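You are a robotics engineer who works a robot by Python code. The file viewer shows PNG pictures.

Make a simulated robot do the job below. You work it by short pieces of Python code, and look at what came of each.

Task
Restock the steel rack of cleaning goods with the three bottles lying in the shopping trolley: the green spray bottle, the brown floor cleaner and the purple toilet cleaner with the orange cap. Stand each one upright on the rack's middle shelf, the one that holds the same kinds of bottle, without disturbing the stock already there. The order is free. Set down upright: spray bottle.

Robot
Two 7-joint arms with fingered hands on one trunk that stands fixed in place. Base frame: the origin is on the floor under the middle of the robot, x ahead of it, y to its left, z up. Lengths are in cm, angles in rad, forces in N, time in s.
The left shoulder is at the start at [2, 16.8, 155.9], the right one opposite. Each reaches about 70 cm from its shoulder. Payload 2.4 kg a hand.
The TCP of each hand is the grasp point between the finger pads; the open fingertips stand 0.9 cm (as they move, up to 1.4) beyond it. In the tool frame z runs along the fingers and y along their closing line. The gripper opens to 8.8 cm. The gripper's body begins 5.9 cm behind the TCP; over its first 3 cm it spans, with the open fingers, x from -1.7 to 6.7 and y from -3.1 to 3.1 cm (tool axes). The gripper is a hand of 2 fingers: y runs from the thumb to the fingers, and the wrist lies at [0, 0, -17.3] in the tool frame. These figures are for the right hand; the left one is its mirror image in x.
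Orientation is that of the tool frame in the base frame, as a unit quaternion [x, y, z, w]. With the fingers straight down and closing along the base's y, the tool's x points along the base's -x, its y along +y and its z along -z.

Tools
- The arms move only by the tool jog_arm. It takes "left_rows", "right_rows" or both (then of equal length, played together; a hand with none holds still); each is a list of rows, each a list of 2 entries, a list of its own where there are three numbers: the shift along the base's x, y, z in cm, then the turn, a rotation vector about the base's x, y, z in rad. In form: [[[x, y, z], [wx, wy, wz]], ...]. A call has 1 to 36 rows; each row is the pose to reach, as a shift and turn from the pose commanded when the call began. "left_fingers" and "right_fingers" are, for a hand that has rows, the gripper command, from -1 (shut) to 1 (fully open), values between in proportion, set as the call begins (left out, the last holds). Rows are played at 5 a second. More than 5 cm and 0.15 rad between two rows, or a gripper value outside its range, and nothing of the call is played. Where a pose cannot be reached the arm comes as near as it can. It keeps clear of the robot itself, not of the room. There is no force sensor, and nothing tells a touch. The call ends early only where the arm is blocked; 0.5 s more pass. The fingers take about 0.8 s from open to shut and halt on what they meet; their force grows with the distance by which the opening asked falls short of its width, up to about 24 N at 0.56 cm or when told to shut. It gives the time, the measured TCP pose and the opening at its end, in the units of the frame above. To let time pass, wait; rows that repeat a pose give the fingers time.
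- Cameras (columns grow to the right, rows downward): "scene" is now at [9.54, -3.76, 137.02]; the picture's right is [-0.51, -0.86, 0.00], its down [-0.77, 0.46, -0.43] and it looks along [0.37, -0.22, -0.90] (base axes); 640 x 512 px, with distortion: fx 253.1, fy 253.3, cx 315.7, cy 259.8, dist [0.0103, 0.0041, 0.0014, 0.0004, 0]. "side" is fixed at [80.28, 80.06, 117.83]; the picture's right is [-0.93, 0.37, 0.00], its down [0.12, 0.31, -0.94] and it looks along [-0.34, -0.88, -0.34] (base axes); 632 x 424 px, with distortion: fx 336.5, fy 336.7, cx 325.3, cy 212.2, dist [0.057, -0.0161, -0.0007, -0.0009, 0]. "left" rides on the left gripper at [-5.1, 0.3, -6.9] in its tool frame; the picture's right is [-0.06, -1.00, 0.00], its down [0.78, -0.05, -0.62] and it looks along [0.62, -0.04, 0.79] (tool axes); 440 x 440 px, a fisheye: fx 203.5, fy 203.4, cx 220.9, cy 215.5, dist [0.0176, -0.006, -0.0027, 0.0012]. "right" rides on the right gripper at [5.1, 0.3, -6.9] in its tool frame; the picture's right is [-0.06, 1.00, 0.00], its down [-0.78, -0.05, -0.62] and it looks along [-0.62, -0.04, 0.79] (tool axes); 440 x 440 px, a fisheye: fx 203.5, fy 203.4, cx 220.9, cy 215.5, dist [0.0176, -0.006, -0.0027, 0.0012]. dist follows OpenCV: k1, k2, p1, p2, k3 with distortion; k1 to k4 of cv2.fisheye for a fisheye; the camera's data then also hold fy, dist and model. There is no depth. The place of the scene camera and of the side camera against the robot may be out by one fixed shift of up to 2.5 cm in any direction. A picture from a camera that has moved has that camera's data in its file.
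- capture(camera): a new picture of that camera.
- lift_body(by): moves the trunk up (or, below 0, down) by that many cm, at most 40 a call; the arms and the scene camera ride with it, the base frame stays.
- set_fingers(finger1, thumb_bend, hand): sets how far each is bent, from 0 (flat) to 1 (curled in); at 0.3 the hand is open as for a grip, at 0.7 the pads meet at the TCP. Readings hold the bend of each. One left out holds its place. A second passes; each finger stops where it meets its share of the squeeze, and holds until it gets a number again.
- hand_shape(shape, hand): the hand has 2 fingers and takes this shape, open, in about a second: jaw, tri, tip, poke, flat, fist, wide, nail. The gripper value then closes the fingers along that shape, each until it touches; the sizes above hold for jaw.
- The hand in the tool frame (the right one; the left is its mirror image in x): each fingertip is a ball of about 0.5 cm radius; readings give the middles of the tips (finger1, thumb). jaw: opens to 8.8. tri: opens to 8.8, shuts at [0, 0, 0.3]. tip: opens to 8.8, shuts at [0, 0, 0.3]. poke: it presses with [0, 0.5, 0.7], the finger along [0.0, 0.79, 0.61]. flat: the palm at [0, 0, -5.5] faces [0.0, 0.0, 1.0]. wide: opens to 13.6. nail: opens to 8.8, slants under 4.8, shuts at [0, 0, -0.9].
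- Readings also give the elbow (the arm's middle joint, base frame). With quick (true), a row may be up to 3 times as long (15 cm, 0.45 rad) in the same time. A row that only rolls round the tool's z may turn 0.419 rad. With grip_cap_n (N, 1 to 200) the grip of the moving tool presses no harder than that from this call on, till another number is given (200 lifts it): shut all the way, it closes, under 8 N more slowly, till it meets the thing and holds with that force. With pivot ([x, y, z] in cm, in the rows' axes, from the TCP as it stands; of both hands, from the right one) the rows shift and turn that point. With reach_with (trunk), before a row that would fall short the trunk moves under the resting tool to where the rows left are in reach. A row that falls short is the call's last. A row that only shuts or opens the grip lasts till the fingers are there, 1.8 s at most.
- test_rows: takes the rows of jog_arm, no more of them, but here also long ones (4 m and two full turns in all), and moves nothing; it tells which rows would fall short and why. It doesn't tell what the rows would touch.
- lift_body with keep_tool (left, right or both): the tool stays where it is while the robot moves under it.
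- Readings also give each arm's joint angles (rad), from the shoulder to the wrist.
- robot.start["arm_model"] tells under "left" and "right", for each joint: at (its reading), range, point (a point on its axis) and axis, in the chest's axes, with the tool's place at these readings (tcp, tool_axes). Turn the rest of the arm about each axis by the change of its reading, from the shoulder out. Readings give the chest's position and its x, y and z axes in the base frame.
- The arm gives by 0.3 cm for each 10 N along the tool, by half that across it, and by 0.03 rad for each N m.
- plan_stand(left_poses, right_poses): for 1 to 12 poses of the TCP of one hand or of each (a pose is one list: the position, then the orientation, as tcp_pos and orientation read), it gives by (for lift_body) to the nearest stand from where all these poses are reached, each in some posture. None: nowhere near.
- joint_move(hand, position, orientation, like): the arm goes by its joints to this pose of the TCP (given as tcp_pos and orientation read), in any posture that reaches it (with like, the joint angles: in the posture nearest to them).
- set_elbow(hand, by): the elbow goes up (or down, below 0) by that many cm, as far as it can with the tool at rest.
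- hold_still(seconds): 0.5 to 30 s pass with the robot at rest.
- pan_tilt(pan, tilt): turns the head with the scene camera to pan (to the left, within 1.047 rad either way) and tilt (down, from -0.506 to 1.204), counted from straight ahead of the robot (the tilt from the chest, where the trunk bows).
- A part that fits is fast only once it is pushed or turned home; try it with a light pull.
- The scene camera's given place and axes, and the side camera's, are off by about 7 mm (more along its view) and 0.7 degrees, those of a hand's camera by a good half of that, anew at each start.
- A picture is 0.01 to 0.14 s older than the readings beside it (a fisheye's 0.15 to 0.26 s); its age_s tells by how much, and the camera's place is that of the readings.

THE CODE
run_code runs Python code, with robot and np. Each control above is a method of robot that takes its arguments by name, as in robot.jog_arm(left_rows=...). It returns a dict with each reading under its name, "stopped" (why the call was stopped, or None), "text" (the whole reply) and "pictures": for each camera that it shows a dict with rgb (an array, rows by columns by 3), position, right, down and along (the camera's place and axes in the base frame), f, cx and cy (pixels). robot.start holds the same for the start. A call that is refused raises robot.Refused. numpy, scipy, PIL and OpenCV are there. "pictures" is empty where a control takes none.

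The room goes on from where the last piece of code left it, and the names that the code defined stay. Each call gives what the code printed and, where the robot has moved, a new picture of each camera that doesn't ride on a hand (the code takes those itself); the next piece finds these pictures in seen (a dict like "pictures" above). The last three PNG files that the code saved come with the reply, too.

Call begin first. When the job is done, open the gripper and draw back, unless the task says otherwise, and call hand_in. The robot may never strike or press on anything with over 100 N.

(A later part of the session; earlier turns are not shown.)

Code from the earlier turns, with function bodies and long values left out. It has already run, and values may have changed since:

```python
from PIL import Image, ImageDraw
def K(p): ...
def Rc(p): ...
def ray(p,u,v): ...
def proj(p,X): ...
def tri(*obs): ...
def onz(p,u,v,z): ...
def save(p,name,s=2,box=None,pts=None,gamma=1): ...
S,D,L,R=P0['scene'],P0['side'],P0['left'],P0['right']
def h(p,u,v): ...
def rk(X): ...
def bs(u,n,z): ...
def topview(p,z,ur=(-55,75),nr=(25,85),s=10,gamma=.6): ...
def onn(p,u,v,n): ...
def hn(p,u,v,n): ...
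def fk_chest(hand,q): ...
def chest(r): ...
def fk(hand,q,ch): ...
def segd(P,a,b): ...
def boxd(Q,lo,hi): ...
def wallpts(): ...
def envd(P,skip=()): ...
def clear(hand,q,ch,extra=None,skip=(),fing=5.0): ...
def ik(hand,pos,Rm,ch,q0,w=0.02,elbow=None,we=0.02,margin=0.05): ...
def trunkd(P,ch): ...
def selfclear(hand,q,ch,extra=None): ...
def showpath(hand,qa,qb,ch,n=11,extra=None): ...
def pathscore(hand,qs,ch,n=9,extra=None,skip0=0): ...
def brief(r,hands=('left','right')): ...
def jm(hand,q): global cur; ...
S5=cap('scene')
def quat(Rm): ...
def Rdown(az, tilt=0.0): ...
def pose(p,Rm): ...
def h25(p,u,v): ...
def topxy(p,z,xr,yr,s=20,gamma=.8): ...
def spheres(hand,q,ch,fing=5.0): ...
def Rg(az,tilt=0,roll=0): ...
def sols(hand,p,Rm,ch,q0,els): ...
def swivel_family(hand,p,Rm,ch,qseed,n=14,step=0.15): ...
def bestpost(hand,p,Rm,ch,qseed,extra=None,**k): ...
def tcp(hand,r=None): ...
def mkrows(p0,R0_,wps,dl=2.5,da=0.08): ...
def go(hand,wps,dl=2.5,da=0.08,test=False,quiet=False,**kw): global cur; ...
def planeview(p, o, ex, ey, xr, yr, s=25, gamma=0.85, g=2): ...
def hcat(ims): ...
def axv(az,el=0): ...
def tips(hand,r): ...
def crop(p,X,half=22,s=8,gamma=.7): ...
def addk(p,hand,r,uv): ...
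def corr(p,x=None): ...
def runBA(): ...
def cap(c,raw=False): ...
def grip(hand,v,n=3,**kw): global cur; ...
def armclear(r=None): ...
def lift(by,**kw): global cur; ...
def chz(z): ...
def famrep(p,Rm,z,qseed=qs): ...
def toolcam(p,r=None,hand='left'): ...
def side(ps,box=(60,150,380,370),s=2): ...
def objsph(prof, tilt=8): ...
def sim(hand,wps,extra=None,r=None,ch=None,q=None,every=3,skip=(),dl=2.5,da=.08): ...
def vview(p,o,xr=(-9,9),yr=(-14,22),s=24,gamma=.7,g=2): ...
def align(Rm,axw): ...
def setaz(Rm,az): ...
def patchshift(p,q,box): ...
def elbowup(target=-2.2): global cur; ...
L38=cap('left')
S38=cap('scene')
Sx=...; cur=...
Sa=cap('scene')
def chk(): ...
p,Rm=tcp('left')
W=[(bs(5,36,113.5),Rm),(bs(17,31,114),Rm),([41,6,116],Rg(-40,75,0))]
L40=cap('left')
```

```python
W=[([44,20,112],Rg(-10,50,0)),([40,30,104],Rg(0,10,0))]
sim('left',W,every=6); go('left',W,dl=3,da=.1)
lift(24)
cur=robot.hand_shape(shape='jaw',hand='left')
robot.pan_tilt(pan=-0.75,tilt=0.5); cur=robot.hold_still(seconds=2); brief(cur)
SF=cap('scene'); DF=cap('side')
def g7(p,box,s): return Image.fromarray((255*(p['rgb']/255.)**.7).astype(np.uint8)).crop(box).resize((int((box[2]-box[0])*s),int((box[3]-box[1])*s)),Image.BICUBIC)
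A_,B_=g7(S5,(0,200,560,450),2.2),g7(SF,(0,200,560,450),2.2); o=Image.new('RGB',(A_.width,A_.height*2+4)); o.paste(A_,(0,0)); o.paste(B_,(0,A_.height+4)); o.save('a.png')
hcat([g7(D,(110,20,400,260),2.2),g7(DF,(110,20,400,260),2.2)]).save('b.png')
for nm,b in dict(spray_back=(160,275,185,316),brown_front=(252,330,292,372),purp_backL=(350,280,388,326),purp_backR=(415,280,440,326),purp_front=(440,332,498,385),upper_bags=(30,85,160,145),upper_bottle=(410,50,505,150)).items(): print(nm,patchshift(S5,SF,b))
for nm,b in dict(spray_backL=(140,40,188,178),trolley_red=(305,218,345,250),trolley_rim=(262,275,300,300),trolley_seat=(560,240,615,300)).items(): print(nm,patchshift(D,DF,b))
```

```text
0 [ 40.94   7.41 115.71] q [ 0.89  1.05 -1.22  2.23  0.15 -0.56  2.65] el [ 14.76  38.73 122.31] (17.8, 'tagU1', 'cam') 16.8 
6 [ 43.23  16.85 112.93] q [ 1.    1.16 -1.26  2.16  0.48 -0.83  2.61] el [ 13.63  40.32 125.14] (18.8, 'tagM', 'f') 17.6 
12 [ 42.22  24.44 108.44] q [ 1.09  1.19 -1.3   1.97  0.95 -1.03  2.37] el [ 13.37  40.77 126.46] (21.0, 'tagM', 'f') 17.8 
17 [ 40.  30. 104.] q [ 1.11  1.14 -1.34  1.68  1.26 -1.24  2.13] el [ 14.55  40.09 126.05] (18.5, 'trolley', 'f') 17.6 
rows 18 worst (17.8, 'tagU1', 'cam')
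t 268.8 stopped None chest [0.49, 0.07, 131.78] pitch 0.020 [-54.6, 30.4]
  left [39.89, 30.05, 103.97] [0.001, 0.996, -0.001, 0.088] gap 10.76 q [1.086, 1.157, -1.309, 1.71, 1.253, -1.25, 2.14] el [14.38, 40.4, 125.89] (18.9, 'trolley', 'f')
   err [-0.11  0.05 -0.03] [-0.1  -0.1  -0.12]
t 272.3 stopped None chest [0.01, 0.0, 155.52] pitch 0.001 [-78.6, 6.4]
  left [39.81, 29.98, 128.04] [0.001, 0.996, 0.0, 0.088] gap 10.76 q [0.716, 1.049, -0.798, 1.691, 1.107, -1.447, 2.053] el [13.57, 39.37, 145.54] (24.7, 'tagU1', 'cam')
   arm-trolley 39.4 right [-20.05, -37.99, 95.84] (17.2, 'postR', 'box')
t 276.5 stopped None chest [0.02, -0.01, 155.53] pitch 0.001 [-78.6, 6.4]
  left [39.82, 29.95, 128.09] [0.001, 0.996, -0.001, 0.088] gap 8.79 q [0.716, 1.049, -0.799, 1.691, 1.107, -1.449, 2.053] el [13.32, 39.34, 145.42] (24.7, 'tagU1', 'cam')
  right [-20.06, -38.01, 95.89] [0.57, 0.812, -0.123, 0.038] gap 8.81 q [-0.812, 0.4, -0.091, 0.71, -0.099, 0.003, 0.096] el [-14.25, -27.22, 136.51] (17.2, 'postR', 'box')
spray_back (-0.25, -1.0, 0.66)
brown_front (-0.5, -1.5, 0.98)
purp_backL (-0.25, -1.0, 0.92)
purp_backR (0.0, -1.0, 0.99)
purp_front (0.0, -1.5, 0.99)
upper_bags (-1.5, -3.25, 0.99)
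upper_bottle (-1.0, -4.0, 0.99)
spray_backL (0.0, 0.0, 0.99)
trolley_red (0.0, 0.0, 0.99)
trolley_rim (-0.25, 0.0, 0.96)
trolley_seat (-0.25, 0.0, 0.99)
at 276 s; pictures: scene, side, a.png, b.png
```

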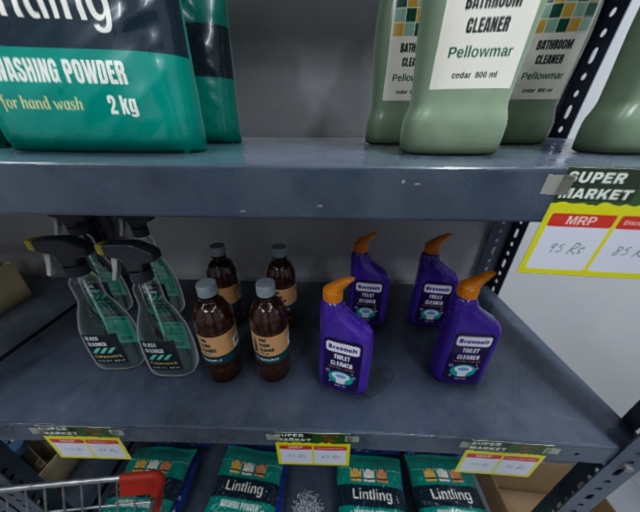

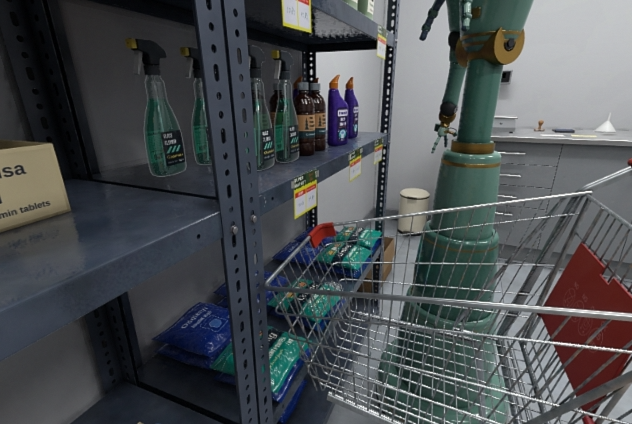

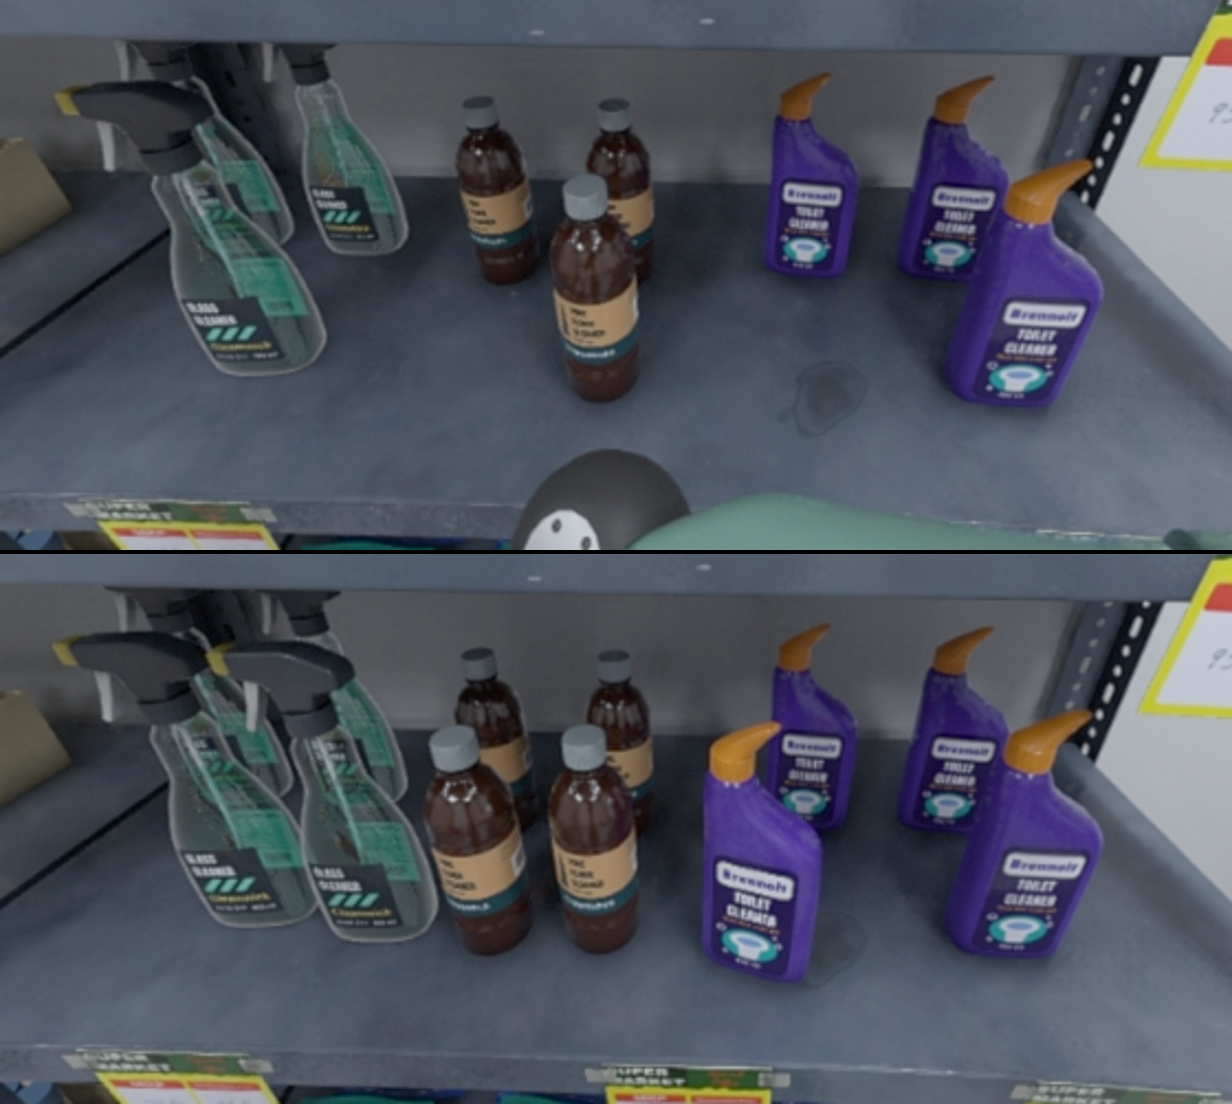

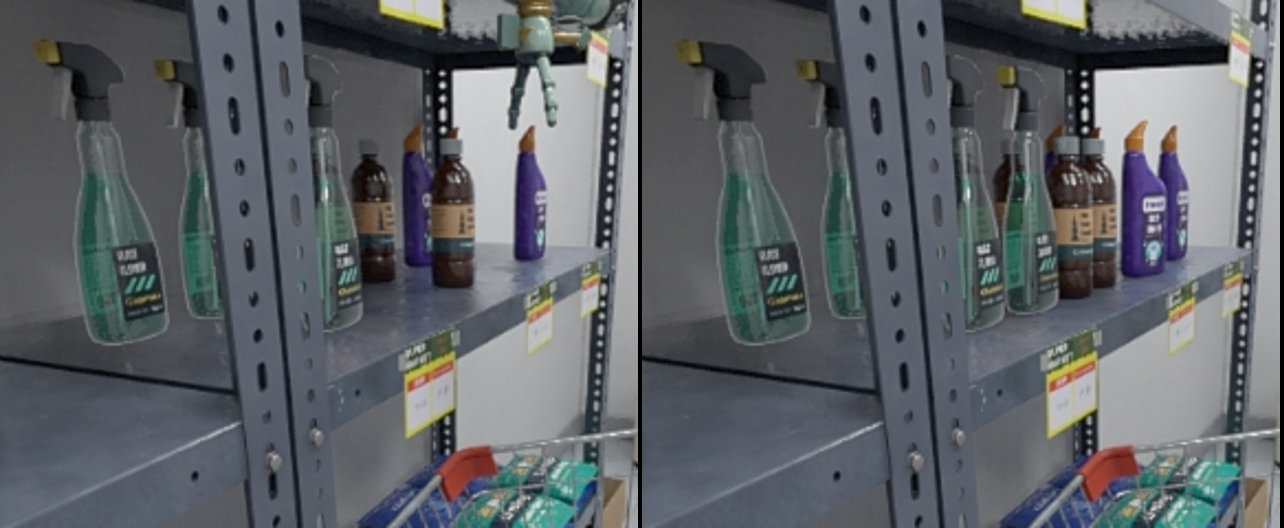

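Request:
hand_in()

```text
Handed in.
```

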